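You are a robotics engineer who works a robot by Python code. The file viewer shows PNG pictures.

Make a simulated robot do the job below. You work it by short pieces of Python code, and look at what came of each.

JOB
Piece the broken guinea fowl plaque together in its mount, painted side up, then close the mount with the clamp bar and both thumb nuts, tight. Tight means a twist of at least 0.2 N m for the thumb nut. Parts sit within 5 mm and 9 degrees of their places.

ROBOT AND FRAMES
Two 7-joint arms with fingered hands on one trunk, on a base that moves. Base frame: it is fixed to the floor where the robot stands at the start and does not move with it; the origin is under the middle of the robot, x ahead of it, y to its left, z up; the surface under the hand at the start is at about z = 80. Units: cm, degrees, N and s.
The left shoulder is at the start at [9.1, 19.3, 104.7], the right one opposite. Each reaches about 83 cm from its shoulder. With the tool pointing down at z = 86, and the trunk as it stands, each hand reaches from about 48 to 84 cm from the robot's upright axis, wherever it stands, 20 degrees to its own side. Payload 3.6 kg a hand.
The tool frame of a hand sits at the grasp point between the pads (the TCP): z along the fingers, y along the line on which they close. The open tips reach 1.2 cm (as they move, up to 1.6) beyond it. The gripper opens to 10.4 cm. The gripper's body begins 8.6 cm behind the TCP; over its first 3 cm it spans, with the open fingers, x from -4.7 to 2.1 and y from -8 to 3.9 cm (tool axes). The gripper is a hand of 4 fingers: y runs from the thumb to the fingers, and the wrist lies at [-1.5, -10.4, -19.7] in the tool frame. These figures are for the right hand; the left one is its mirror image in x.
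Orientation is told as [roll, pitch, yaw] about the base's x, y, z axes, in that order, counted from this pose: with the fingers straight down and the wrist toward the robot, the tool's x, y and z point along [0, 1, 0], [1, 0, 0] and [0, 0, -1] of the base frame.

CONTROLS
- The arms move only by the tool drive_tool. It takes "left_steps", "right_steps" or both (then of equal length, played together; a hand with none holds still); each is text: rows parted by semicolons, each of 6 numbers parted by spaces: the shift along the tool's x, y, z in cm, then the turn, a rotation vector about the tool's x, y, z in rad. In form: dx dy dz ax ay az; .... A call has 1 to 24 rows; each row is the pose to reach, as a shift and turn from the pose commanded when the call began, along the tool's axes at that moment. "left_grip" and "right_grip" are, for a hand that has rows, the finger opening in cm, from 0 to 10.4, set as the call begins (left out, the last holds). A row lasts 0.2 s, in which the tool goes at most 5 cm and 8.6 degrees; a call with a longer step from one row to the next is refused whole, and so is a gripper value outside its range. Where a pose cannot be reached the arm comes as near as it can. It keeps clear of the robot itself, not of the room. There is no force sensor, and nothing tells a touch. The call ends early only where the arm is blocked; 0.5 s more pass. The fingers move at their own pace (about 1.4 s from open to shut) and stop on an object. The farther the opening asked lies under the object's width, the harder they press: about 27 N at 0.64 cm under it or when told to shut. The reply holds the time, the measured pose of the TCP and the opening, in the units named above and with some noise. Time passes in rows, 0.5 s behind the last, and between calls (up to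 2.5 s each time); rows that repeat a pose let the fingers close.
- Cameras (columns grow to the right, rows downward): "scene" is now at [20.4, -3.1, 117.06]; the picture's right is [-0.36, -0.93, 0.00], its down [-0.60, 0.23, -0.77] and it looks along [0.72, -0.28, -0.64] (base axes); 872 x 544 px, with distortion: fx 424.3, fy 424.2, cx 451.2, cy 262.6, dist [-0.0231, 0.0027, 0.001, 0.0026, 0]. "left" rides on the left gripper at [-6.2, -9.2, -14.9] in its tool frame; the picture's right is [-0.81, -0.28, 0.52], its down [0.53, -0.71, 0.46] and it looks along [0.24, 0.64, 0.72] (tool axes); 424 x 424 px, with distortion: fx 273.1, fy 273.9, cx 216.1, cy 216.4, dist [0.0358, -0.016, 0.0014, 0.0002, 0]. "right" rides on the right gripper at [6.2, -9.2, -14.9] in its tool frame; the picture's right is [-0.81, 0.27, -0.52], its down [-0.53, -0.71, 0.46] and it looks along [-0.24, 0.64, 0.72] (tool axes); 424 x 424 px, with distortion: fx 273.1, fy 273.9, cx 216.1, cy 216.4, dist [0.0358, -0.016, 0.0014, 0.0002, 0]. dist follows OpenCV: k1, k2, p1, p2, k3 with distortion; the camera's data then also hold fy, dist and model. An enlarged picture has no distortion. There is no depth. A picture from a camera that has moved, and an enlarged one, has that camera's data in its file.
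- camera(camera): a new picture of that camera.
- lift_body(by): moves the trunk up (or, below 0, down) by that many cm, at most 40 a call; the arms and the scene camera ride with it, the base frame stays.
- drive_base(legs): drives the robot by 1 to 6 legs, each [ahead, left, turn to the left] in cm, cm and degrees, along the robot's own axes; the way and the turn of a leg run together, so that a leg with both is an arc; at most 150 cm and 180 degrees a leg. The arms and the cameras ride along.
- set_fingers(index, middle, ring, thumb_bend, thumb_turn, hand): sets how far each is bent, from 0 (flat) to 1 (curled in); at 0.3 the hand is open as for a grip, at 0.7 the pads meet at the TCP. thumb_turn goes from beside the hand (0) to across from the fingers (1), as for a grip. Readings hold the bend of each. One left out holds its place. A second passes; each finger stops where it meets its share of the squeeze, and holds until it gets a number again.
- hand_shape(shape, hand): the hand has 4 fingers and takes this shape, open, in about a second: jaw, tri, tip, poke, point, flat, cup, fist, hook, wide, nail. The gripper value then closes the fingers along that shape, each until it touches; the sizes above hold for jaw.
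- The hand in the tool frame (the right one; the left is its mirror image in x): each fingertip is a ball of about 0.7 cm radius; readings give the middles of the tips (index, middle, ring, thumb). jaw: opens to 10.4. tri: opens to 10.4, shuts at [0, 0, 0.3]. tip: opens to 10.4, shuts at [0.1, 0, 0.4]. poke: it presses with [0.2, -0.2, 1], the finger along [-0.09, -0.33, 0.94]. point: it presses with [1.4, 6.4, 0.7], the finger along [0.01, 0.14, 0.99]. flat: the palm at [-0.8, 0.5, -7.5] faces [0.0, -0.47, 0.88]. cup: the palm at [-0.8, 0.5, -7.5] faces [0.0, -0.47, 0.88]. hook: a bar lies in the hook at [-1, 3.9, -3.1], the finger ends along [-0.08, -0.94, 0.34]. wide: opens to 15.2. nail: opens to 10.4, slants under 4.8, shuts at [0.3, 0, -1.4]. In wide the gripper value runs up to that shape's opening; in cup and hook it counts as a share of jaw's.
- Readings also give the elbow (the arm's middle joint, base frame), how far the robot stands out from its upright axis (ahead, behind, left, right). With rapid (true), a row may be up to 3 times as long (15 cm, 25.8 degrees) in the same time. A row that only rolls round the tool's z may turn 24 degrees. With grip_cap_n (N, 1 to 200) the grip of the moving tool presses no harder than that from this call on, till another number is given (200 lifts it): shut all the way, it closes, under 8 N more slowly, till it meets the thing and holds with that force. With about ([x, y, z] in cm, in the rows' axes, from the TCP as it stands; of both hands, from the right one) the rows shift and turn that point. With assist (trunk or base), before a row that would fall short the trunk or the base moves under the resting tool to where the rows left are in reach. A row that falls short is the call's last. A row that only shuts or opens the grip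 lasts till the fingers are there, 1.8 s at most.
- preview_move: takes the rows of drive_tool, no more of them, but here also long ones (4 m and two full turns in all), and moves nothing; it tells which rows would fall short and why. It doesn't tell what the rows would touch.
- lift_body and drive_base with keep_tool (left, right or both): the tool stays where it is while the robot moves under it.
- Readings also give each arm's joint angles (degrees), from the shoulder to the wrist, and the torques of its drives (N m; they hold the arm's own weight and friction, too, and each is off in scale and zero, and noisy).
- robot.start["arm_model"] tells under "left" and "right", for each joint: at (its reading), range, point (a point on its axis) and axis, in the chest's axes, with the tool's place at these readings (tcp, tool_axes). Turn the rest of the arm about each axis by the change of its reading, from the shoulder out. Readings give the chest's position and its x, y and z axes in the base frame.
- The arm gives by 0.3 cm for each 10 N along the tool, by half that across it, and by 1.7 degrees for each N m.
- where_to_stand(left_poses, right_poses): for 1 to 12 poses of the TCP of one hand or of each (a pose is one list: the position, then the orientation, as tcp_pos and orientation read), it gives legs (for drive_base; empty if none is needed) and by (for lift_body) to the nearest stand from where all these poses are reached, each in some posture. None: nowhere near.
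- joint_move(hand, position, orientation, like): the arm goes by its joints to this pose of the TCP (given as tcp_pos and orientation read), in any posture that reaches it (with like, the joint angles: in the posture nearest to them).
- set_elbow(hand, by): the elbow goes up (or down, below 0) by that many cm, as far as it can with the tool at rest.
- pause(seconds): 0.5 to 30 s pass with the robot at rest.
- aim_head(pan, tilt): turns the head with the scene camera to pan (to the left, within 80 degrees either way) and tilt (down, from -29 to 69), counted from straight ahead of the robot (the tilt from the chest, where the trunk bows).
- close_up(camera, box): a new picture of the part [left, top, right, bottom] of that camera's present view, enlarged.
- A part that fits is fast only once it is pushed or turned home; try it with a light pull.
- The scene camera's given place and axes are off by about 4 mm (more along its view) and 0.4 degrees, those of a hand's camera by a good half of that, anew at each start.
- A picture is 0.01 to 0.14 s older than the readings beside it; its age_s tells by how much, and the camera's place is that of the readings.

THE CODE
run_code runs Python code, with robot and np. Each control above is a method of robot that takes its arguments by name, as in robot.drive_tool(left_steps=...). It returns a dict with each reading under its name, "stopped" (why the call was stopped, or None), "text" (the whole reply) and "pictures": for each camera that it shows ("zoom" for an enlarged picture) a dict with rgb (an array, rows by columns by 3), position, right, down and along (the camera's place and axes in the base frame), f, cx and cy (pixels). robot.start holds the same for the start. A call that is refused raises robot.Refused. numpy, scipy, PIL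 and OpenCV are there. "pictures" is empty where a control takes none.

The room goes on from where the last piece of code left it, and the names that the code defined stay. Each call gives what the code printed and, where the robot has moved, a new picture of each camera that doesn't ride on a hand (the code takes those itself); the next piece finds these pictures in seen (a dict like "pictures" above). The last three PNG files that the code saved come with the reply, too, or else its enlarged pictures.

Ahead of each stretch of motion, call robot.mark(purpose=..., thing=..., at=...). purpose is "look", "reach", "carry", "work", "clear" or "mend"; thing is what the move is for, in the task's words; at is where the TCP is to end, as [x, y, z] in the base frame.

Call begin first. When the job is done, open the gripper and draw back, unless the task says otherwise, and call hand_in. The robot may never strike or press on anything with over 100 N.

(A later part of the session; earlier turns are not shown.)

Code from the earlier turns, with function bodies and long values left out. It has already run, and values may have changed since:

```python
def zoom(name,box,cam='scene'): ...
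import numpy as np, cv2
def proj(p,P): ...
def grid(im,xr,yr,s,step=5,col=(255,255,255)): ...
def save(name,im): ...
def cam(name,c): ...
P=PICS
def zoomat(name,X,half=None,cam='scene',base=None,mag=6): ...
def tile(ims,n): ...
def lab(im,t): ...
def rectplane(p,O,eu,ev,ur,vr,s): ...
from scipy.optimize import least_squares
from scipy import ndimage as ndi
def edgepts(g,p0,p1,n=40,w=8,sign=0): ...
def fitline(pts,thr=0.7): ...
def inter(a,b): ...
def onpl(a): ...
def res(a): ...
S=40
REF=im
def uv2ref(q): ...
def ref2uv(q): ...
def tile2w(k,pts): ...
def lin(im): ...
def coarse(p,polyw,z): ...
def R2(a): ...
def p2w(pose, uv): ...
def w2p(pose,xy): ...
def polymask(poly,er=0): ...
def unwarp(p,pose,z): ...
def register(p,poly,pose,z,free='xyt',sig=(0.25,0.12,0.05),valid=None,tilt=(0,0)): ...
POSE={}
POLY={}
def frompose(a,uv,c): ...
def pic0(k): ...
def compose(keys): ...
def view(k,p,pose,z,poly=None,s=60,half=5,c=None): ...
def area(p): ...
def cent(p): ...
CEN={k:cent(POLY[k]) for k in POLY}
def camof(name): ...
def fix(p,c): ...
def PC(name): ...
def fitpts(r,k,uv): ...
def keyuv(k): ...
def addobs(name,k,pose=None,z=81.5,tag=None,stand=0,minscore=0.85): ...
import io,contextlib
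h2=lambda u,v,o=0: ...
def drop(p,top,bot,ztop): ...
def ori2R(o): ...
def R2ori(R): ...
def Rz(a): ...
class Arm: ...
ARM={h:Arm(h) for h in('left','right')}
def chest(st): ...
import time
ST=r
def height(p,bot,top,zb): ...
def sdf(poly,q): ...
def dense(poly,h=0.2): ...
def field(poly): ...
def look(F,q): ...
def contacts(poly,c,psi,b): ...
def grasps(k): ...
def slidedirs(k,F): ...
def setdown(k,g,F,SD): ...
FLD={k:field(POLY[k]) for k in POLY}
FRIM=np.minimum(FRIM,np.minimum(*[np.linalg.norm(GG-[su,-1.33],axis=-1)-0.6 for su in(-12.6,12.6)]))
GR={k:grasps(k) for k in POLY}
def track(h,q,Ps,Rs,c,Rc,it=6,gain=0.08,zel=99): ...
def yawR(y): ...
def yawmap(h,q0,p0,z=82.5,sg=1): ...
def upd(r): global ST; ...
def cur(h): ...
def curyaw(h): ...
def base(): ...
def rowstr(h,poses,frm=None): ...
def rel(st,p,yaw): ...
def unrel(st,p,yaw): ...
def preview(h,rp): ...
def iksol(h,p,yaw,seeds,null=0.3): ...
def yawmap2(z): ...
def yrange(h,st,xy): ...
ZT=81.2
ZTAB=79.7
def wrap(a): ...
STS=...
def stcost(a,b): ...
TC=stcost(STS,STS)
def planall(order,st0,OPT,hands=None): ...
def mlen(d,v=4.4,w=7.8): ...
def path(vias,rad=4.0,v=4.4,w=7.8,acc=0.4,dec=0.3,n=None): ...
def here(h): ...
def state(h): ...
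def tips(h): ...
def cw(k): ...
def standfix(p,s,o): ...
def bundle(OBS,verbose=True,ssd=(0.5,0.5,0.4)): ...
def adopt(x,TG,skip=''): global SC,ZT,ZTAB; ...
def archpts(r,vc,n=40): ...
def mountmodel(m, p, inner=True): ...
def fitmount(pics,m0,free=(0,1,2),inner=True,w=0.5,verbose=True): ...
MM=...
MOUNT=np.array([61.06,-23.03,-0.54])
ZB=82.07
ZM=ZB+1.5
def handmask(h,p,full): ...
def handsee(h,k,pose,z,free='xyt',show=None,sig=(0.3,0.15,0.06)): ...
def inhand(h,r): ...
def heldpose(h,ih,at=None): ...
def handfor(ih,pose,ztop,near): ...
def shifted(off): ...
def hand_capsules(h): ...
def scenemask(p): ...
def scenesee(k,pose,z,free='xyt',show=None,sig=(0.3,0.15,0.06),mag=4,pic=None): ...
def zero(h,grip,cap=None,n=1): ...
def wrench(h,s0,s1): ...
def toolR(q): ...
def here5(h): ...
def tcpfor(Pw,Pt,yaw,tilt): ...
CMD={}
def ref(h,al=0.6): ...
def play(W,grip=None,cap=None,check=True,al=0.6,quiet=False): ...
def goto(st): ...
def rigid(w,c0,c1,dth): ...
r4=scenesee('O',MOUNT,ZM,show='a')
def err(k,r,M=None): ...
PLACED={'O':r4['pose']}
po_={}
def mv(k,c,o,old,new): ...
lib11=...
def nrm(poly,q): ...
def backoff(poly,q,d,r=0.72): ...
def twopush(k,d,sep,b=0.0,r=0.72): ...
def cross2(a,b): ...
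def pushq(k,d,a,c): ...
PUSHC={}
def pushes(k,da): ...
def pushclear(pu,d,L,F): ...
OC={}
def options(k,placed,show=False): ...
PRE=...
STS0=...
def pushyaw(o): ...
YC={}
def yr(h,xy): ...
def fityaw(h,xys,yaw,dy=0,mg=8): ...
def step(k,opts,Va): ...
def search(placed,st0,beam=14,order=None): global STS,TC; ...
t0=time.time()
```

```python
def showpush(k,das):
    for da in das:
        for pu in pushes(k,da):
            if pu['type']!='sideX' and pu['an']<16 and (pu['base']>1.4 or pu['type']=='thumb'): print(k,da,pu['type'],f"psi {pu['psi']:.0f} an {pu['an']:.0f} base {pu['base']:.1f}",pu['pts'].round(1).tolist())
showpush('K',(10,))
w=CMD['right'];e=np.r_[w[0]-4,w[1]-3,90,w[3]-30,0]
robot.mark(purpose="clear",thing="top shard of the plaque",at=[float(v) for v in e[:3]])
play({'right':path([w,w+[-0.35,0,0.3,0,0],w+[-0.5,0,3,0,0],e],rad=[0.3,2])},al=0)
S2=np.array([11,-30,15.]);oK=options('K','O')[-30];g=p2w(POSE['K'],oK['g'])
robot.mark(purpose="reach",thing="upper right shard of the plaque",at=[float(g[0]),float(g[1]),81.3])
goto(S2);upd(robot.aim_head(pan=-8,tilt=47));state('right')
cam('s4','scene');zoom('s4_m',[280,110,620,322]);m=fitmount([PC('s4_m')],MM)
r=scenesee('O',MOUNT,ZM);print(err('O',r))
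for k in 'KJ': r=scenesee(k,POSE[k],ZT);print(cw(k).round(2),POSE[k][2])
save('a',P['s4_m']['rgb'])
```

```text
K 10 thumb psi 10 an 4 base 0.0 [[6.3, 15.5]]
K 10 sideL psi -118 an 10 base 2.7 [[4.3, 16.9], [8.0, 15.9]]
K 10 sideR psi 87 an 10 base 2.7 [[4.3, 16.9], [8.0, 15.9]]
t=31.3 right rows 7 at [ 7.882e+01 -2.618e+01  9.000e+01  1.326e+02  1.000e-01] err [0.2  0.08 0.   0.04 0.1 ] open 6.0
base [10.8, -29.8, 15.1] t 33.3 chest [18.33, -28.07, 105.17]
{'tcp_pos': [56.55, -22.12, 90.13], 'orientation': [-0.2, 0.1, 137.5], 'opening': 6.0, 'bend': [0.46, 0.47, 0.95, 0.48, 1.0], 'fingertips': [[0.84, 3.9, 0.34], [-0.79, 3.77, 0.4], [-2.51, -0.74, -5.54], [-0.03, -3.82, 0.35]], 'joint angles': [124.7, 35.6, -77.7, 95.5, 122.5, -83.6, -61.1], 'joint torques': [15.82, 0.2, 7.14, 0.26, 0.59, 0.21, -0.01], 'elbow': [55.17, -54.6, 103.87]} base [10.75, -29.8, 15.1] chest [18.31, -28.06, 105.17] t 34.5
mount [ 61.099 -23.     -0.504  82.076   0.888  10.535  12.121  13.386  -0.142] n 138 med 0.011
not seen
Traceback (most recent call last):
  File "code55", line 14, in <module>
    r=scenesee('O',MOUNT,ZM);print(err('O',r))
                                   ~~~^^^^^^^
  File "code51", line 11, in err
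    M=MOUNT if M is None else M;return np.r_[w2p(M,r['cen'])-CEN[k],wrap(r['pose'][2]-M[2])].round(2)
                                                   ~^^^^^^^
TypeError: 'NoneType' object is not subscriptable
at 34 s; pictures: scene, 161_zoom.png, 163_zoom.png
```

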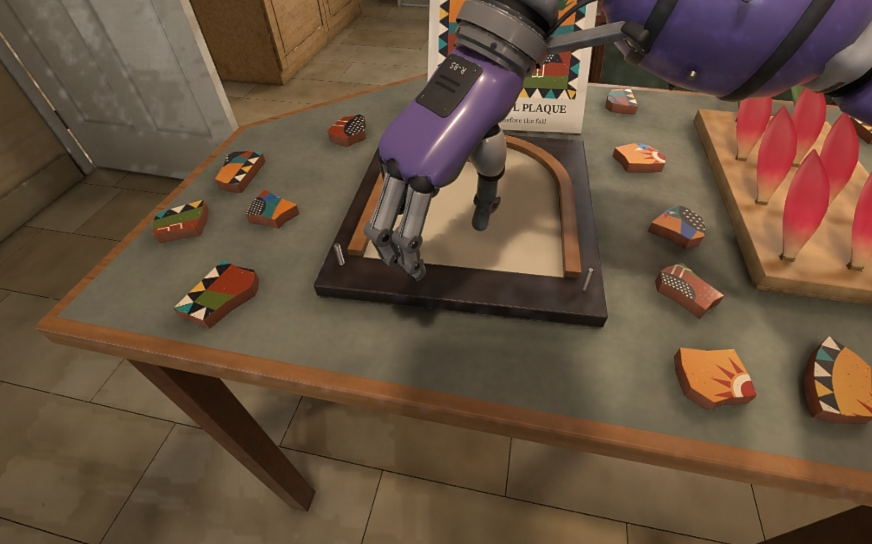

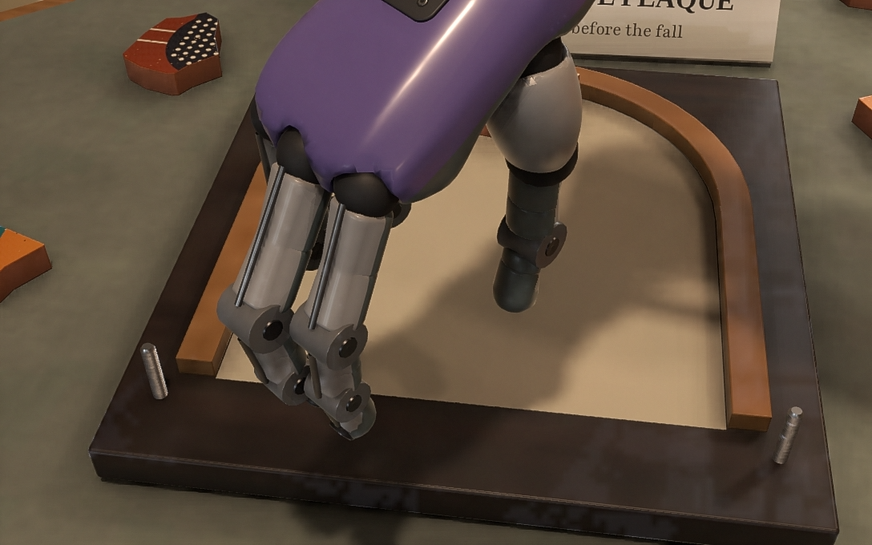

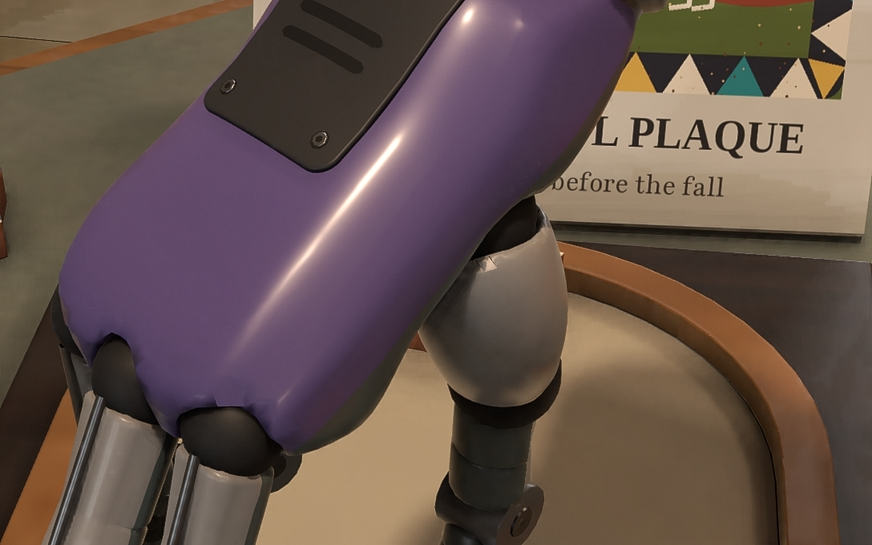

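```python
lib12=r'''
def boxd(q,lo,hi):
    d=np.maximum(np.array(lo)-q,q-np.array(hi));return np.linalg.norm(np.maximum(d,0),axis=-1)+np.minimum(d.max(-1),0)
def cyld(q,c,r,z):
    d=np.stack([np.linalg.norm(q[...,:2]-c,axis=-1)-r,q[...,2]-z],-1);return np.linalg.norm(np.maximum(d,0),axis=-1)+np.minimum(d.max(-1),0)
def segd(q,a,b,r):
    a=np.array(a);e=np.array(b)-a;t=np.clip((q-a)@e/(e@e),0,1);return np.linalg.norm(q-a-t[...,None]*e,axis=-1)-r
def obst(q):
    cq=np.stack([(q[...,0]-92.3)*0.5+(q[...,2]-80)*0.866,q[...,1],(q[...,0]-92.3)*0.866-(q[...,2]-80)*0.5],-1)
    return {'petals':boxd(q,(64.3,-75,0),(100,-55,93.2)),'rack':boxd(q,(61.5,-76,0),(100,-52.8,82.7)),'card':boxd(cq,(0,-38.7,-0.5),(31,-13.5,15)),
     'flower1':np.minimum.reduce([cyld(q,(90.5,-113),10,84),cyld(q,(90.5,-114),11,115),segd(q,(86,-107,85),(79,-101.5,90.5),2),segd(q,(97,-109,85),(103,-103,90.5),2)]),
     'flower2':np.minimum(cyld(q,(57,-108.5),9.8,84),segd(q,(57,-108.5,95),(57,-108.5,97),8.5))}
def clearance(h,W,held=False):
    pos,R=cur(h);pts=[];sx=1 if h=='right' else -1
    for a,b,r0,r1 in hand_capsules(h)[:-1]:
        for t in np.linspace(0,1,4): pts.append(np.r_[R.T@(a+(b-a)*t-pos),r0+(r1-r0)*t])
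    pts.append([6.2*sx,-9.2,-14.9,2.5])
    if held: pts+=[[x,y,0.6,1.0] for x in(-3.5,0,3.5) for y in(-2.5,2.5)]
    pts=np.array(pts);best={}
    for i,w in enumerate(W):
        for n,d in obst(w[:3]+pts[:,:3]@toolR(w).T).items():
            v=(d-pts[:,3]).min()
            if v<best.get(n,(99,))[0]: best[n]=(round(v,1),i)
    return {n:v for n,v in best.items() if v[0]<6}
def go(h,W,held=False,minc=0.8,**kw):
    c=clearance(h,W,held)
    if c: print('clearance',c)
    if any(v[0]<minc for v in c.values()): raise RuntimeError('too near '+str(c))
    return play({h:W},**kw)
def v5(*a): return np.r_[tuple(a)+(0,)*(5-sum(np.size(x) for x in a))].astype(float)
def near(y,to): return y+360*np.round((to-y)/360)
def mk(purpose,thing,at): robot.mark(purpose=purpose,thing=thing,at=[round(float(v),2) for v in at[:3]])
NAME={'K':'upper right border shard','M':'upper left border shard','J':'left sun shard','G':"guinea fowl's head shard",'N':'right border shard with the plant','C':'left border shard with the tail','P':"guinea fowl's back shard",'H':'neck shard','D':"chick's back shard",'E':"guinea fowl's belly shard",'F':"right border shard with the chick's tail",'B':'bottom left corner shard','I':"chick's belly shard",'A':'bottom shard with the feet','L':'bottom right corner shard','Q':'bottom middle shard','O':'top shard'}
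def nm(k): return NAME[k]+' of the plaque'
def leave(h,back=None):
    """first vias to leave a push: back off a little and rise"""
    w=ref(h,0.3);b=np.zeros(2) if back is None else back
    return [w,w+v5(b*0.5,0.5),np.r_[w[:2]+b*0.8,w[2]+3.2,w[3],w[4]*0.5]]
def reach(h,k,o,ynear,pre=None,via=(),zs=89,rad=None,margin=1.9,**kw):
    g=p2w(POSE[k],o['g']);yw=near(o['psi']+POSE[k][2],ynear);e=v5(g,ZTAB+1.38,yw);mk('reach',nm(k),e)
    V=(pre or [ref(h)])+[v5(*v) for v in via]+[v5(g,zs,yw),e]
    rad=rad or ([0.3,2][:len(pre)-1] if pre else [])+[7]*len(via)+[4]
    return go(h,path(V,rad=rad),grip={h:min(o['w']+margin,10.3)},cap=200,al=0.3 if pre else 0.6,**kw)
IHS={}
def grip(h,k,show='a',cap=10):
    zero(h,0,cap=cap);T=tips(h)[[0,1,3]]
    r=handsee(h,k,POSE[k],ZT,free='xytzab',show=show);print('moved',(r['cen']-cw(k)).round(2),round(float(wrap(r['pose'][2]-POSE[k][2])),1),'tips to outline',sdf(POLY[k],w2p(r['pose'],T)).round(2),'tip z',(T[:,2]-ZTAB).round(2))
    IHS[h]=inhand(h,r);return r
def carry(h,k,o,ynear,via=(),zs=89.5,rad=None,lift=True,stop=0.0,**kw):
    ih=IHS[h];t=v5(handfor(ih,shifted(o['off']),ZM,ynear));t[2]+=stop-0.02;mk('carry',nm(k),t);w=ref(h)
    V=[w]+([v5(w[:2],zs,w[3])] if lift else [])+[v5(*v) for v in via]+[v5(t[:2],zs,t[3]),t]
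    W=path(V,rad=rad or [4]*lift+[7]*len(via)+[4],dec=0.16)
    return go(h,W,held=True,**kw)
def see(h,k,pose,z=None,show='a',which=None):
    z=ZM if z is None else z;out=[]
    if which in(None,'scene'): out.append(scenesee(k,pose,z,show=show and show+'s'))
    if which=='hand' or (which is None and (out[0] is None or out[0]['frac']<0.45 or out[0]['score']<0.85)): out.append(handsee(h,k,pose,z,show=show and show+'h'))
    out=[r for r in out if r is not None and r['score']>0.75];r=max(out,key=lambda r:r['frac']*(r['score']-0.6));print('  err',err(k,r));return r
def pusher(h,pu,op):
    """tool point that pushes (mid of the pushing balls), tilt"""
    s=op/2+0.72;sx=1 if h=='right' else -1
    if pu['type']=='thumb': return np.array([0,-s,0.3]),-np.degrees(np.arcsin(1.85/(2*s)))
    if pu['type']=='fingers': return np.array([0,s,0.4]),np.degrees(np.arcsin(1.6/(2*s)))
    return np.array([0.425*(1 if pu['type']=='sideL' else -1),0,0.35]),0
def simpush(k,pose,ct,D,c2=7.5,n=12):
    cen=p2w(pose,CEN[k]);th=pose[2];r0=R2(-th)@(ct-cen);vp=np.array(D)/n
    for _ in range(n):
        rx,ry=R2(th)@r0;de=c2+rx*rx+ry*ry;v=np.array([(c2+rx*rx)*vp[0]+rx*ry*vp[1],rx*ry*vp[0]+(c2+ry*ry)*vp[1]])/de
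        th+=np.degrees((rx*v[1]-ry*v[0])/c2);cen=cen+v
    return np.r_[cen-R2(th)@np.array([CEN[k][1],-CEN[k][0]])*SC,th]
def steer(k,pose,ct,target):
    f=lambda D:(p2w(simpush(k,pose,ct,D),POLY[k])-p2w(target,POLY[k])).ravel()
    so=least_squares(f,p2w(target,CEN[k])-p2w(pose,CEN[k]));return so.x,simpush(k,pose,ct,so.x)
def plandir(k,pose,target):
    d=w2p(np.r_[0,0,pose[2]],p2w(target,CEN[k])-p2w(pose,CEN[k]));return d/np.linalg.norm(d)
PS={}
def startpush(h,k,o,pose,short,op=None,rise=True,pu=None,yaw=None,aim=(0,0.05),gap=0.45,run=True):
    pu=pu or o['push'];target=shifted(np.array(aim));d=plandir(k,pose,target);w=ref(h);side=pu['type'][:4]=='side'
    op=(2*pu['s']-1.44 if side else ST[h+'_opening']) if op is None else op;PT,tl=pusher(h,pu,op)
    if pu['type']=='thumb':
        t=backoff(POLY[k],CEN[k],d);q=backoff(POLY[k],CEN[k],d,0.0);n=nrm(POLY[k],t);mid=q-0.72*n
        for _ in range(3): n=nrm(POLY[k],mid);mid=q-0.72*n
        y0=near(pushyaw(o)+pose[2],w[3]) if yaw is None else yaw;y1=y0
        part=np.r_[target[:2]-short*(R2(target[2])@np.array([d[1],-d[0]])),target[2]]
        D,pred=steer(k,pose,p2w(pose,q),part);e=p2w(pose,mid)+D;PS[h]=dict(q=q)
    else:
        mid=pu['pts'].mean(0);y0=near(pu['psi']+pose[2],w[3]);y1=y0+wrap(MOUNT[2]-pose[2]);e=p2w(target,mid-short*d);PS[h]=dict(q=None)
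    PS[h].update(d=d,back=-R2(pose[2])@np.array([d[1],-d[0]]),aim=aim)
    A0=tcpfor([*p2w(pose,mid-gap*d),ZB+1.0],PT,y0,tl);A1=tcpfor([*e,ZB+1.0],PT,y1,tl)
    if rise: V=[w,v5(w[:2],ZM+2.0,w[3]),A0+v5(0,0,2.0),A0];W0=path(V,rad=0.7,v=2.2,acc=0.5,dec=0.4)
    else:
        p0=w[:3]+toolR(w)@PT;p1=A0[:3]+toolR(A0)@PT;n=int(max(abs(tl)/6,abs(y0-w[3])/7,2)+1);W0=[]
        for t in np.arange(1,n+1)/n: W0.append(tcpfor(p0+(p1-p0)*max(0,2*t-1),PT,w[3]+(y0-w[3])*max(0,2*t-1),tl*min(1,t*1.4)))
    W=np.vstack([W0,path([A0,A1],v=0.9,acc=0.5,dec=0.35)]);mk('work',nm(k)+': push it home',A1)
    if not run: return W
    if side:
        go(h,W[:2],check=False,quiet=True);go(h,W[2:],grip={h:op},cap=200,al=0)
    else: go(h,W)
    return np.r_[p2w(target,-short*d),target[2]]
def finish(h,k,r,extra=0.0):
    w=CMD[h];target=shifted(np.array(PS[h]['aim'])+extra*PS[h]['d'])
    if PS[h]['q'] is None: e=rigid(w,r['cen'],p2w(target,CEN[k]),wrap(MOUNT[2]-r['pose'][2]))
    else:
        D,pred=steer(k,r['pose'],p2w(r['pose'],PS[h]['q']),target);e=w+v5(D);print('push',D.round(2),'predict',err(k,dict(pose=pred,cen=p2w(pred,CEN[k]))))
    mk('work',nm(k)+': push it home',e);play({h:path([w,e],v=0.6,acc=0.6,dec=0.45)},al=0,check=False)
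'''
exec(lib12);open('lib12.py','w').write(lib12)
r=scenesee('J',POSE['J'],ZT);print(cw('J').round(2),POSE['J'][2])
h='right';k='K';o=oK
reach(h,k,o,76,zs=88)
r=grip(h,k)
```

```text
scene J: cen [ 52.   -46.31] th -68.99 z 81.46 tilt [0. 0.] score 0.997 seen 1.00
[ 52.05 -46.37] -68.9879423044087
t=38.1 right rows 12 at [ 52.26 -56.9   81.25  75.8    0.1 ] err [ 0.16 -0.1  -0.09 -0.07  0.1 ] open 6.17
t=39.6 right grip 0 -> 3.87 [52.25, -56.91, 81.22]
right cam K: cen [ 52.76 -57.32] th 107.68 z 81.45 tilt [-0.8  0.4] score 0.989 seen 0.43
moved [-0.08 -0.21] 1.8 tips to outline [0.58 0.62 0.46] tip z [0.87 0.89 0.91]
at 40 s; pictures: scene, a.png
```

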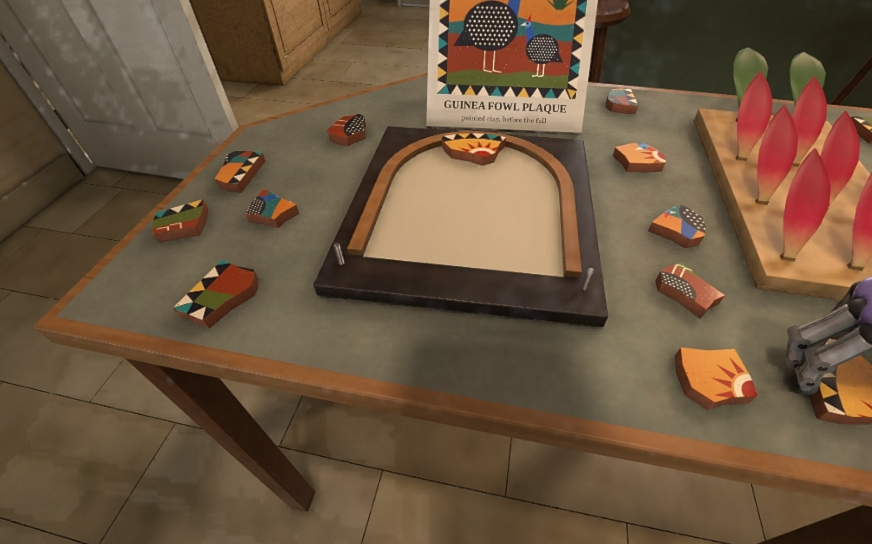

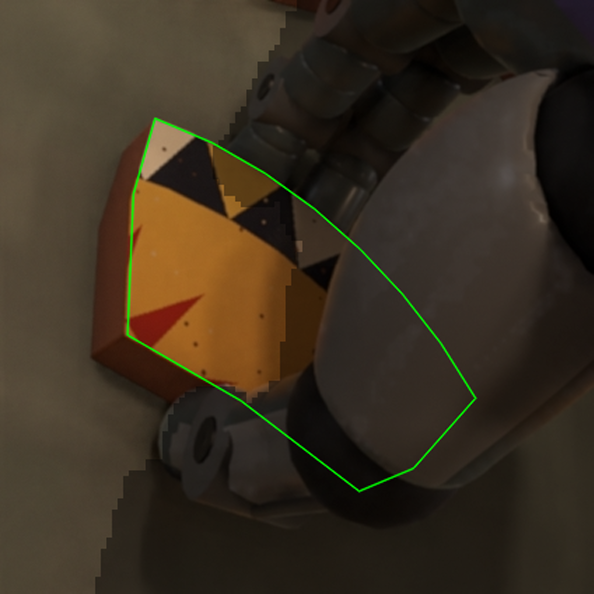

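```python
r=scenesee('O',MOUNT,ZM);print(err('O',r))
carry(h,k,o,-31)
po,z=heldpose(h,IHS[h]);r=handsee(h,k,po,z,free='xytzab');print('want',p2w(shifted(o['off']),CEN[k]).round(2),ZM)
if abs(r['z']-ZM)<0.25:
    mk('carry',nm(k),here(h));zero(h,o['w']+0.8,cap=200)
    r=see(h,k,r['pose']);print(o['off'])
```

```text
scene O: cen [ 82.44 -22.41] th -0.92 z 83.57 tilt [0. 0.] score 0.996 seen 1.00
[ 0.08  0.04 -0.38]
clearance {'petals': (np.float64(3.6), 4), 'rack': (np.float64(4.3), 0)}
t=44.0 right rows 20 at [ 77.   -29.1   83.55 -32.4   -0.2 ] err [ 0.08  0.01  0.23  0.02 -0.2 ] open 3.84
right cam K: cen [ 76.55 -29.65] th -0.39 z 83.44 tilt [ 1.1 -0.4] score 0.942 seen 0.44
want [ 76.37 -29.46] 83.57
t=45.5 right grip 5.21447299793532 -> 5.15 [76.98, -29.08, 83.57]
scene K: cen [ 76.5  -29.61] th -0.59 z 83.57 tilt [0. 0.] score 0.817 seen 0.78
right cam K: cen [ 76.45 -29.5 ] th -0.10 z 83.57 tilt [0. 0.] score 0.949 seen 0.47
  err [ 0.88 -4.   -0.05]
[ 0.72932235 -4.13619256]
at 46 s; pictures: scene, as.png, ah.png
```

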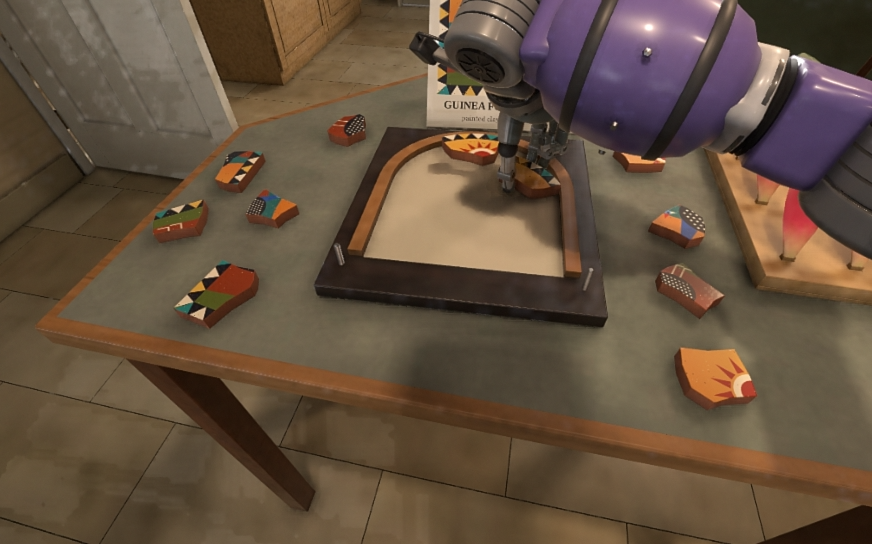

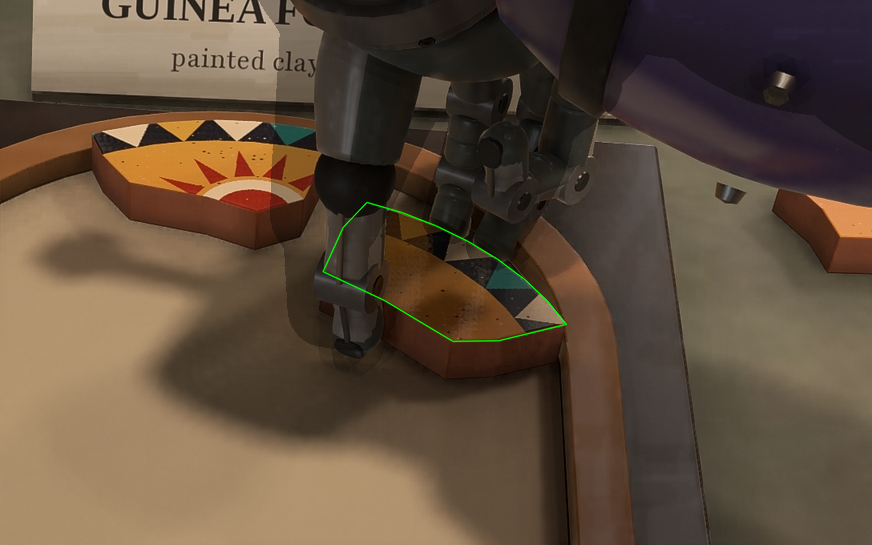

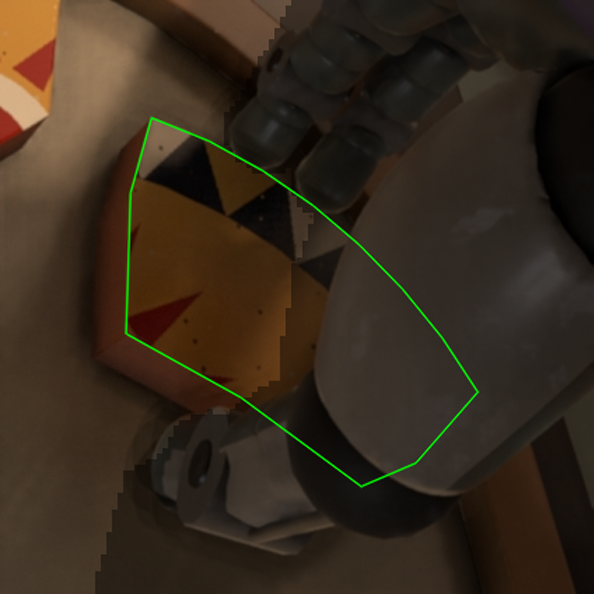

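```python
_clear0=clearance
def armpred(h,W):
    W=np.array([v5(w) for w in W]);c=np.array(ST['chest position']);u,_,vt=np.linalg.svd(np.array(ST['chest axes']).T);Rc=u@vt
    Q,E,EL=track(h,np.radians(ST[h+'_joint angles']),W[:,None,:3],np.array([toolR(w) for w in W])[:,None],c,Rc,gain=0.03,zel=0)
    pts=ARM[h].fk(Q[:,0])[2]@Rc.T+c;return Q[:,0],E[:,0],pts
def clearance(h,W,held=False):
    best=_clear0(h,W,held);Q,E,pts=armpred(h,W);t=np.linspace(0,1,7)[None,:,None]
    for nm_,a,b,r in (('fore',pts[:,3],pts[:,5],np.array([5,5.5,6.2,6.2,6.2,5.5,4.5])),('upper',pts[:,1],pts[:,3],np.full(7,5.5))):
        for n,d in obst(a[:,None]+(b-a)[:,None]*t).items():
            v=(d-r).min(1)
            if v.min()<5: best[nm_+'-'+n]=(round(v.min(),1),int(v.argmin()))
    return {n:(float(v[0]),v[1]) for n,v in best.items()}
exp=startpush(h,k,o,r['pose'],1.2)
print(tips(h).round(2));r=see(h,k,exp);print('expected',w2p(MOUNT,p2w(exp,CEN[k]))-CEN[k])
```

```text
t=48.2 right rows 12 at [ 78.15 -31.07  84.25 -25.7  -16.  ] err [ 0.03  0.08 -0.03 -0.11  0.3 ] open 5.21
[[ 81.55 -31.71  84.8 ]
 [ 80.81 -33.25  84.77]
 [ 75.06 -32.4   89.41]
 [ 75.26 -29.71  83.04]]
scene K: cen [ 78.82 -28.78] th 7.98 z 83.57 tilt [0. 0.] score 0.821 seen 0.28
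right cam K: cen [ 79.95 -28.73] th -10.01 z 83.57 tilt [0. 0.] score 0.503 seen 0.96
  err [ 0.03 -1.68  8.52]
expected [ 0.25681864 -1.12219631]
at 48 s; pictures: scene, as.png, ah.png
```

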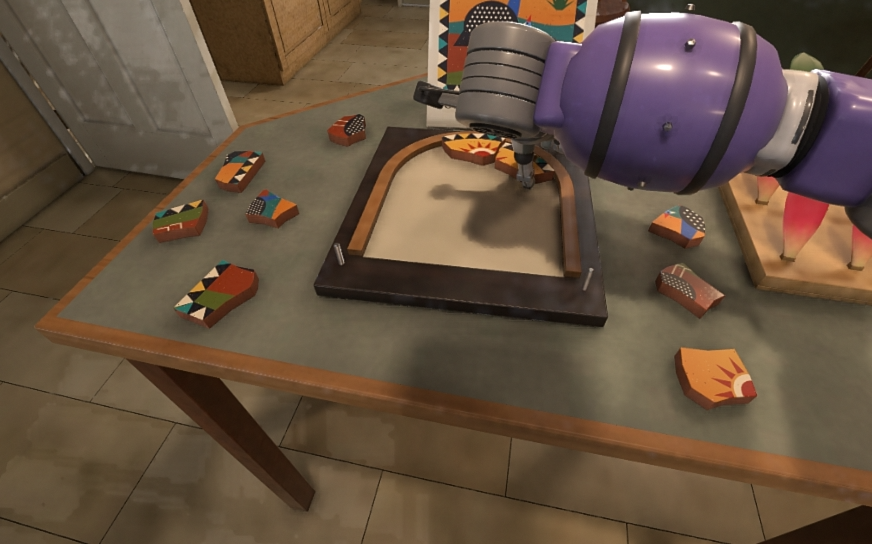

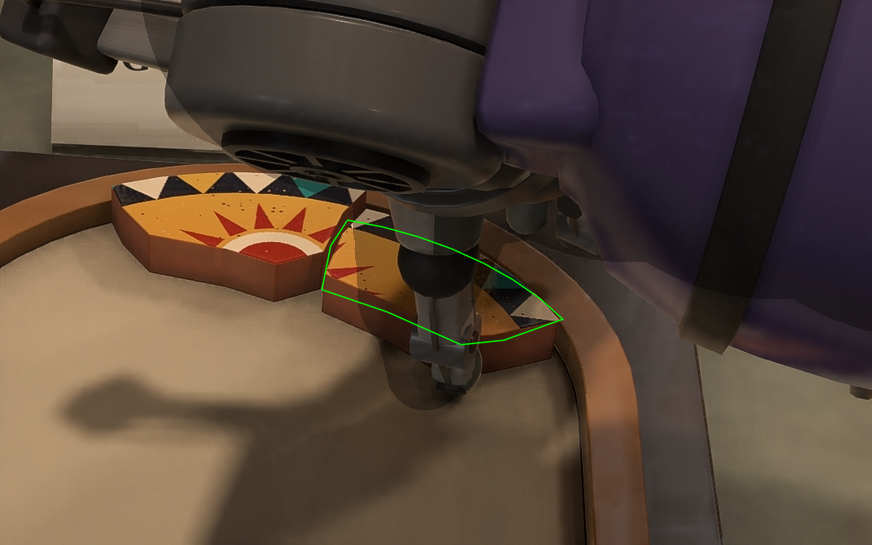

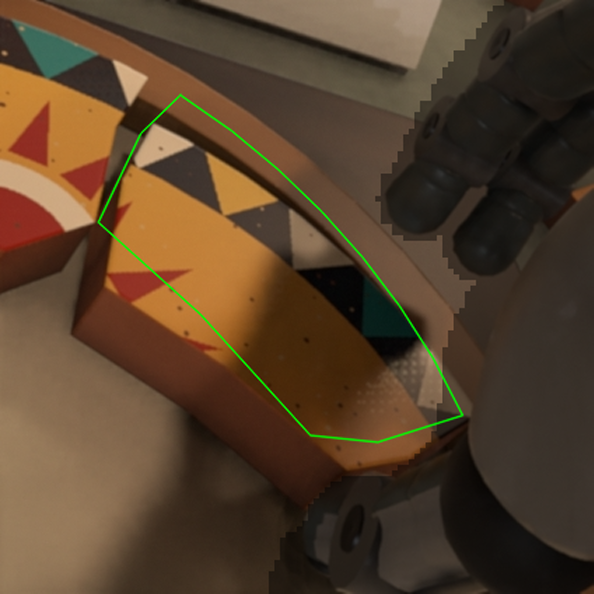

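```python
lib13=r'''
def feat(im):
    l=np.log(im+0.03);return np.stack([l[...,0]-l[...,1],l[...,2]-l[...,1],l.mean(-1)],-1).astype(np.float32)
def register(p,poly,pose,z,free='xyt',sig=(0.25,0.12,0.05),valid=None,tilt=(0,0),srch=None):
    c=np.mean(poly,0);cw_=p2w(pose,c);x=np.array([cw_[0],cw_[1],pose[2],z,SC,tilt[0],tilt[1]])
    idx=[i for i,ch in enumerate('xytzsab') if ch in free]
    def pts(x,uv):
        d=(uv-c)*x[4];w=np.stack([d[...,1],-d[...,0]],-1)@R2(x[2]).T
        return np.concatenate([w+x[:2],(x[3]+w[...,0]*x[5]+w[...,1]*x[6])[...,None]],-1)
    lo=np.floor(uv2ref(poly).min(0)-4).astype(int).clip(0);hi=np.ceil(uv2ref(poly).max(0)+4).astype(int);hi=np.minimum(hi,REF.shape[1::-1])
    G=np.stack(np.meshgrid(np.arange(lo[0],hi[0],2),np.arange(lo[1],hi[1],2)),-1);UV=ref2uv(G)
    mk0=polymask(poly,0.12)[G[...,1],G[...,0]]
    rf=feat(cv2.GaussianBlur(REF.astype(np.float32),(0,0),0.8)[G[...,1],G[...,0]]/255)
    img=feat(cv2.GaussianBlur(p['rgb'].astype(np.float32),(0,0),0.7)/255)
    if srch is None: srch=0.75 if sig[0]>0.2 else 0
    for si,sg in enumerate(sig):
        uv=proj(p,pts(x,UV));mk=mk0&(uv[...,0]>2)&(uv[...,1]>2)&(uv[...,0]<img.shape[1]-3)&(uv[...,1]<img.shape[0]-3)
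        if valid is not None: uv=uv.astype(np.float32);mk&=cv2.remap(valid.astype(np.uint8),uv[...,0],uv[...,1],0)>0
        if mk.sum()<300: return None
        mf=mk.astype(np.float32);sp=min(sg,0.16)*S/2;hp=(0.3+sg)*S/2
        den=cv2.GaussianBlur(mf,(0,0),sp)[mk][:,None];den2=cv2.GaussianBlur(mf,(0,0),hp)[mk][:,None]
        def bl(a):
            a=a*mf[...,None];lo_=cv2.GaussianBlur(a,(0,0),sp)[mk]/den;return (lo_-cv2.GaussianBlur(a,(0,0),hp)[mk]/den2*[0.6,0.6,1])*[1,1,0.8]
        Rb=bl(rf);Rb-=Rb.mean(0);nr=np.sqrt(Rb.var(0).sum())
        def samp(y):
            uv=proj(p,pts(y,UV)).astype(np.float32);b=bl(np.stack([ndi.map_coordinates(img[...,k],[uv[...,1],uv[...,0]],order=1,mode='nearest') for k in range(3)],-1) if fine else cv2.remap(img,uv[...,0],uv[...,1],1));b-=b.mean(0);return b/np.sqrt(b.var(0).sum())
        def f(v):
            y=x.copy();y[idx]=v;b=samp(y);g=np.clip((b*Rb).sum(0)/(Rb*Rb).sum(0),0.4/nr,2/nr);return (b-Rb*g).ravel()
        if si==0 and srch:
            fine=False;o_=np.arange(-srch,srch+.01,0.25);C=[x+[a,b,t,0,0,0,0] for a in o_ for b in o_ for t in(-6,0,6)]
            x=max(C,key=lambda y:(samp(y)*Rb).sum()).copy()
        fine=True
        st=np.array([.01,.01,.2,.01,.003,.003,.003])[idx];E=np.eye(len(idx))*st
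        jac=lambda v:np.stack([(f(v+e)-f(v-e))/(2*s_) for e,s_ in zip(E,st)],1)
        so=least_squares(f,x[idx],jac,x_scale=st,loss='cauchy',f_scale=0.3,max_nfev=15);x[idx]=so.x
    score=1-np.minimum(so.fun**2,1).sum()/mk.sum()
    t=x[:2]-R2(x[2])@np.array([c[1],-c[0]])*SC
    return dict(pose=np.array([t[0],t[1],x[2]]),z=x[3],s=x[4],score=score,c=x[:2].copy(),tilt=x[5:7].copy(),frac=mk.sum()/mk0.sum())
def see(h,k,pose,z=None,show='a',which=None):
    z=ZM if z is None else z;out=[]
    if which!='hand': out.append(scenesee(k,pose,z,show=show and show+'s'))
    if which!='scene' and h and ST[h+'_joint angles'][6]>-85: out.append(handsee(h,k,pose,z,show=show and show+'h'))
    out=[r for r in out if r is not None and r['score']>0.6];r=max(out,key=lambda r:r['frac']**0.5*(r['score']-0.5)*(1.2 if r['name'][0]=='s' else 1));print('  err',err(k,r));return r
'''
exec(lib13);open('lib13.py','w').write(lib13)
_hc=hand_capsules
def hand_capsules(h):
    C=_hc(h);a,b,r0,r1=C[-2];C[-2]=(a,b,4.2,5.5);a,b,r0,r1=C[-1];return C[:-1]+[(a,b,6,6)]
r=see(h,k,exp);rO=see(h,'O',MOUNT,show=None)
```

```text
scene K: cen [ 78.78 -28.8 ] th 25.23 z 83.57 tilt [0. 0.] score 0.184 seen 0.07
right cam K: cen [ 79.26 -28.77] th 0.43 z 83.57 tilt [0. 0.] score 0.794 seen 0.97
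  err [ 0.01 -1.24  0.97]
scene O: cen [ 82.48 -22.4 ] th -0.51 z 83.57 tilt [0. 0.] score 0.920 seen 0.08
right cam O: cen [ 82.43 -22.3 ] th -0.89 z 83.57 tilt [0. 0.] score 0.978 seen 0.98
  err [-0.02  0.02 -0.35]
at 48 s; pictures: as.png, ah.png
```

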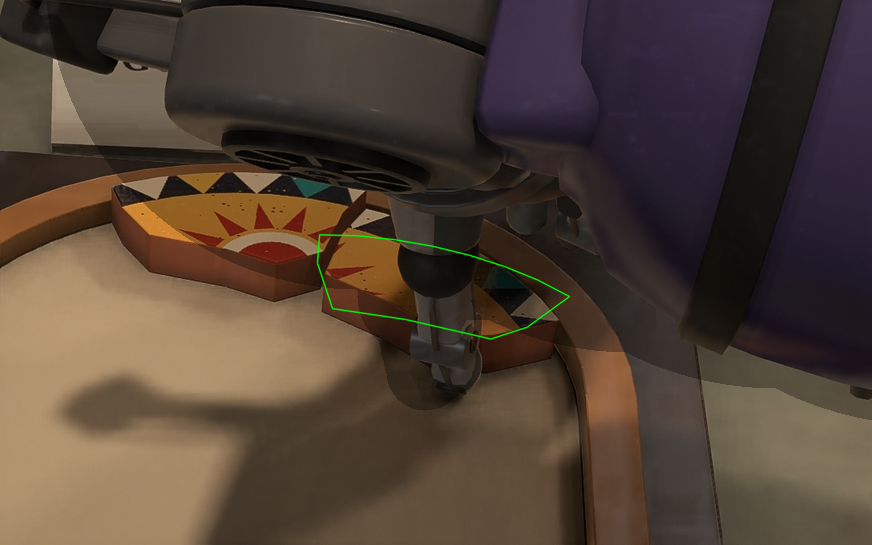

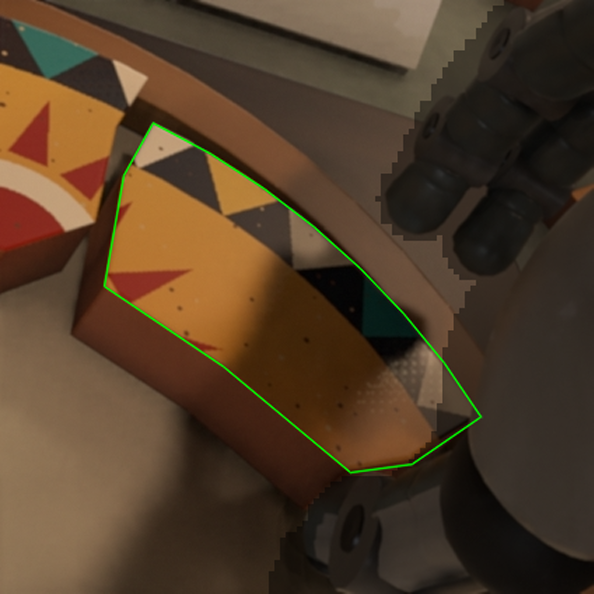

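```python
def debias(r,b):
    r=dict(r);r['pose']=r['pose']+np.r_[b,0];r['cen']=r['cen']+b;return r
PLACED['O']=np.r_[np.array([82.44,-22.41])-R2(-0.92)@np.array([CEN['O'][1],-CEN['O'][0]])*SC,-0.92]
b=p2w(PLACED['O'],CEN['O'])-rO['cen'];r=debias(r,b);print(err(k,r))
finish(h,k,r)
r=see(h,k,MOUNT,which='hand');rO=see(h,'O',MOUNT,show=None,which='hand')
```

```text
[ 0.12 -1.22  0.97]
push [1.22 0.25] predict [-0.16  0.    1.28]
t=49.3 right rows 4 at [ 79.25 -30.88  84.26 -25.7  -16.  ] err [-0.09  0.02 -0.02 -0.11  0.3 ] open 5.23
right cam K: cen [ 80.45 -28.73] th 0.51 z 83.57 tilt [0. 0.] score 0.782 seen 0.97
  err [-0.04 -0.04  1.05]
right cam O: cen [ 82.54 -22.33] th -0.88 z 83.57 tilt [0. 0.] score 0.979 seen 0.98
  err [ 0.01  0.14 -0.34]
at 49 s; pictures: scene, ah.png
```

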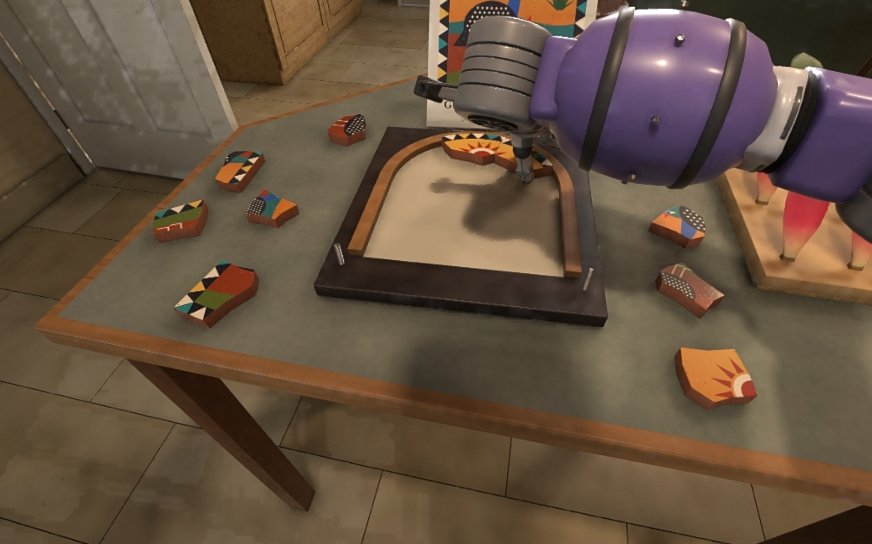

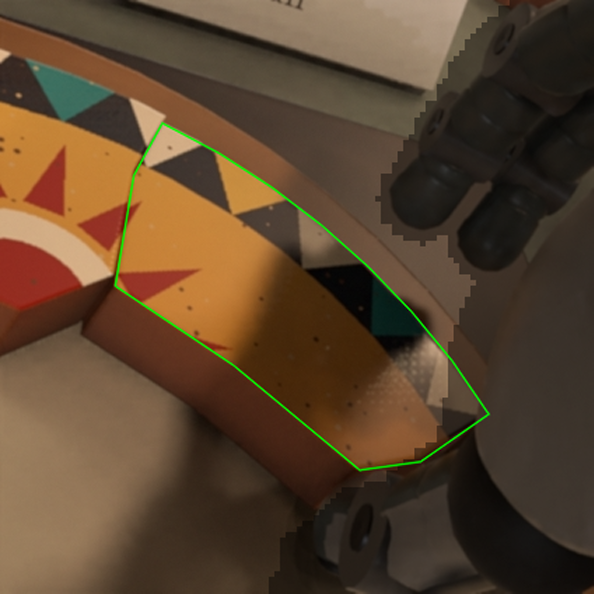

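```python
def survey(keys,which='scene',h=None):
    out={}
    for j in keys:
        with contextlib.redirect_stdout(io.StringIO()): r=scenesee(j,PLACED.get(j,MOUNT),ZM,mag=5,sig=(0.21,0.1,0.05))
        if r is not None and r['score']>0.75 and r['frac']>0.35: PLACED[j]=r['pose'];print(j,err(j,r),f"({r['score']:.2f},{r['frac']:.2f})",end='; ')
        else: print(j,'not seen',end='; ')
    print()
k='M';o=options('M','OK',3)[65];showpush('M',(20,))
reach(h,k,o,-42,pre=leave(h,PS[h]['back']),via=[(56,-48,93,-32),(54.5,-70,92,-40)],zs=88)
survey('OK')
r=grip(h,k)
```

```text
M psi 65 tot 4.2 ang 5 w 5.0 L 3.7@20 thumb psi 20 an 4 base 0.0
  M psi -110 tot 4.3 ang 5 w 5.1 L 4.2@15 sideL psi -89 an 2 base 1.8
  M psi 60 tot 4.5 ang 10 w 5.1 L 3.5@20 thumb psi 20 an 4 base 0.0
M 20 thumb psi 20 an 4 base 0.0 [[-5.4, 13.8]]
M 20 fingers psi -155 an 14 base 1.5 [[-6.3, 13.4], [-4.7, 14.1]]
M 20 sideL psi -83 an 16 base 1.6 [[-7.4, 13.4], [-4.4, 14.6]]
M 20 sideR psi 128 an 16 base 1.6 [[-7.4, 13.4], [-4.4, 14.6]]
M 20 sideL psi -73 an 1 base 2.1 [[-7.0, 13.3], [-4.3, 15.0]]
M 20 sideR psi 138 an 1 base 2.1 [[-7.0, 13.3], [-4.3, 15.0]]
M 20 sideL psi -79 an 13 base 2.2 [[-7.7, 13.5], [-4.3, 15.1]]
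M 20 sideR psi 127 an 13 base 2.2 [[-7.7, 13.5], [-4.3, 15.1]]
M 20 sideL psi -70 an 1 base 2.7 [[-7.3, 13.4], [-4.1, 15.5]]
M 20 sideR psi 136 an 1 base 2.7 [[-7.3, 13.4], [-4.1, 15.5]]
M 20 sideL psi -62 an 5 base 2.0 [[-6.9, 13.3], [-4.0, 15.8]]
M 20 sideR psi 144 an 5 base 2.0 [[-6.9, 13.3], [-4.0, 15.8]]
clearance {'petals': (3.3, 9)}
Traceback (most recent call last):
  File "code61", line 10, in <module>
    reach(h,k,o,-42,pre=leave(h,PS[h]['back']),via=[(56,-48,93,-32),(54.5,-70,92,-40)],zs=88)
    ~~~~~^^^^^^^^^^^^^^^^^^^^^^^^^^^^^^^^^^^^^^^^^^^^^^^^^^^^^^^^^^^^^^^^^^^^^^^^^^^^^^^^^^^^
RuntimeError: right: right hand would fall short: row 9, 10, 11 (row 9: joint 4 at its end (1 is at the shoulder); short by 1.1 cm and 0.0 degrees; another posture of the arm reaches the last pose; with assist the robot looks for a place from which the rows are in reach)
right fingertips at the last pose, as now bent (base frame): [[58.9, -82.3, 80.8], [57.7, -83.6, 80.8], [53.6, -82.2, 86.8], [53.2, -78.6, 80.9]]
at 49 s; pictures: scene
```

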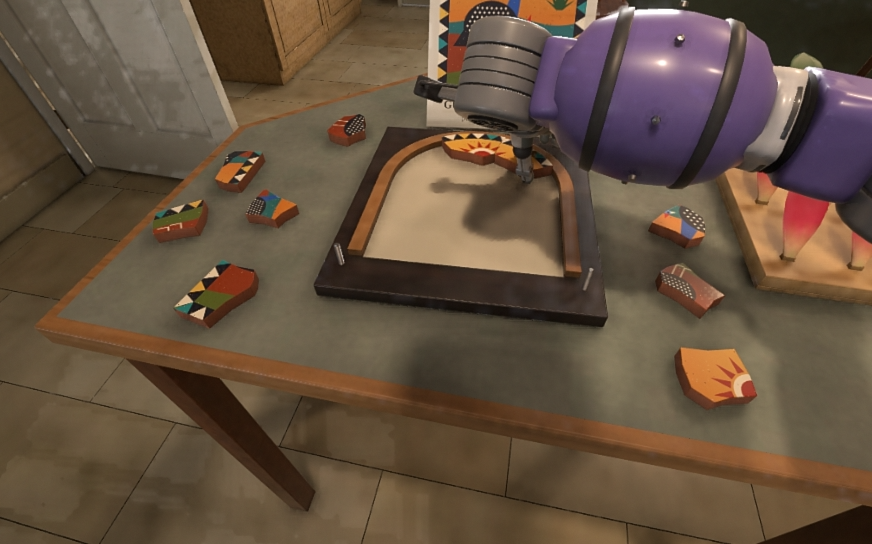

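```python
reach(h,k,o,-42,pre=leave(h,PS[h]['back']),via=[(73,-45,98,-30),(59,-74,98,-40)],zs=90)
survey('OK')
r=grip(h,k)
```

```text
clearance {'petals': (3.2, 12)}
t=53.6 right rows 19 at [ 55.91 -80.86  81.35 -41.6    0.1 ] err [-0.01 -0.07  0.01 -0.1   0.1 ] open 6.92
O [ 0.09  0.03 -0.38] (0.97,1.00); K [ 0.03 -0.14  0.89] (0.97,1.00); 
t=55.1 right grip 0 -> 4.57 [55.91, -80.81, 81.34]
right cam M: cen [ 55.93 -80.74] th -105.96 z 81.52 tilt [0. 0.] score 0.935 seen 0.56
moved [-0.07  0.12] 0.5 tips to outline [0.7  0.6  0.44] tip z [0.94 1.03 1.  ]
at 55 s; pictures: scene, a.png
```

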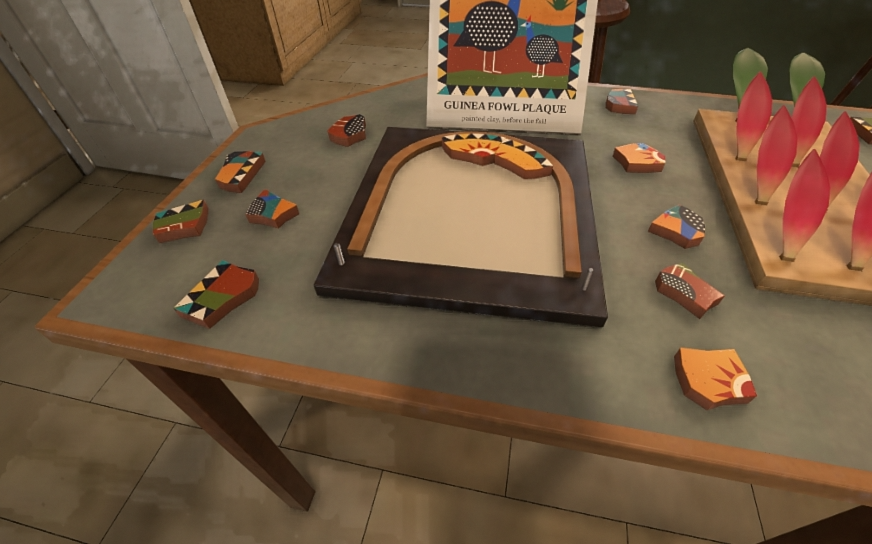

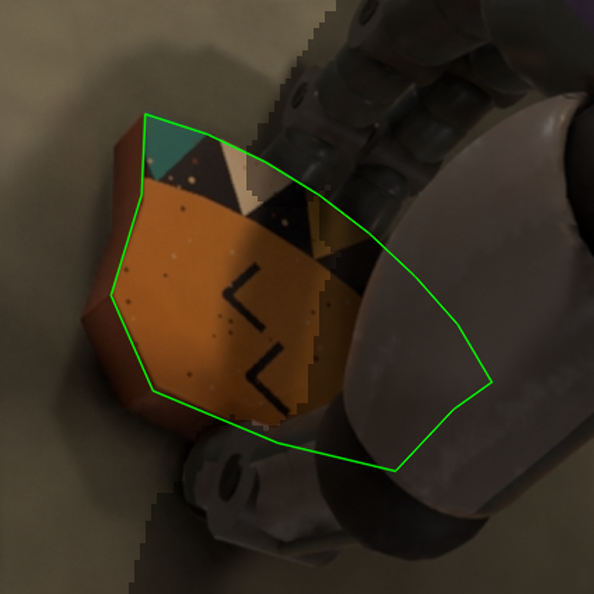

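```python
def setdown_(h,k,o,ynear,tol=0.3,**kw):
    carry(h,k,o,ynear,**kw)
    po,z=heldpose(h,IHS[h])
    r=handsee(h,k,po,z,free='xytzab',sig=(0.15,0.06)) if ST[h+'_joint angles'][6]>-85 else scenesee(k,po,ZM)
    want=p2w(shifted(o['off']),CEN[k]);print('want',want.round(2),ZM,'in-hand z',round(z,2))
    assert np.linalg.norm(r['cen']-want)<0.5 and abs(r['z']-ZM)<tol and abs(z-ZM)<0.4
    mk('carry',nm(k),here(h));zero(h,o['w']+0.8,cap=200)
    return see(h,k,r['pose'],show=None)
w=ref(h)
r=setdown_(h,k,o,64,lift=False,via=[(*w[:2],98,w[3]+12),(68,-47,98,25)],zs=89.5,rad=[6,8,4])
exp=startpush(h,k,o,r['pose'],1.1)
r=see(h,k,exp);rO=see(h,'O',MOUNT,show=None);print('expected',w2p(MOUNT,p2w(exp,CEN[k]))-CEN[k])
```

```text
clearance {'petals': (3.1, 10), 'rack': (3.0, 0)}
t=60.2 right rows 23 at [ 75.18 -17.53  83.42  63.9   -0.  ] err [-0.09  0.04  0.05  0.08 -0.  ] open 4.4
right cam M: cen [ 75.14 -17.56] th -0.20 z 83.63 tilt [-0.3  0.8] score 0.956 seen 0.54
want [ 75.19 -17.57] 83.57 in-hand z 83.6
t=61.7 right grip 5.820717937823493 -> 5.83 [75.17, -17.51, 83.47]
scene M: cen [ 75.19 -17.53] th -0.37 z 83.57 tilt [0. 0.] score 0.870 seen 0.98
right cam M: cen [ 75.16 -17.54] th -0.51 z 83.57 tilt [0. 0.] score 0.959 seen 0.61
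  err [ 1.22 -3.47  0.17]
t=64.2 right rows 11 at [ 75.84 -15.19  84.29  54.6  -14.4 ] err [ 0.04  0.06  0.   -0.03  0.34] open 5.88
scene M: cen [ 77.48 -16.71] th -0.06 z 83.57 tilt [0. 0.] score 0.851 seen 0.64
right cam M: cen [ 77.37 -16.79] th -0.26 z 83.57 tilt [0. 0.] score 0.948 seen 0.29
  err [ 0.38 -1.19  0.48]
scene O: cen [ 82.44 -22.41] th -0.95 z 83.57 tilt [0. 0.] score 0.956 seen 0.56
not seen
  err [ 0.09  0.04 -0.41]
expected [ 0.35754102 -0.99027132]
at 64 s; pictures: scene, as.png, ah.png
```

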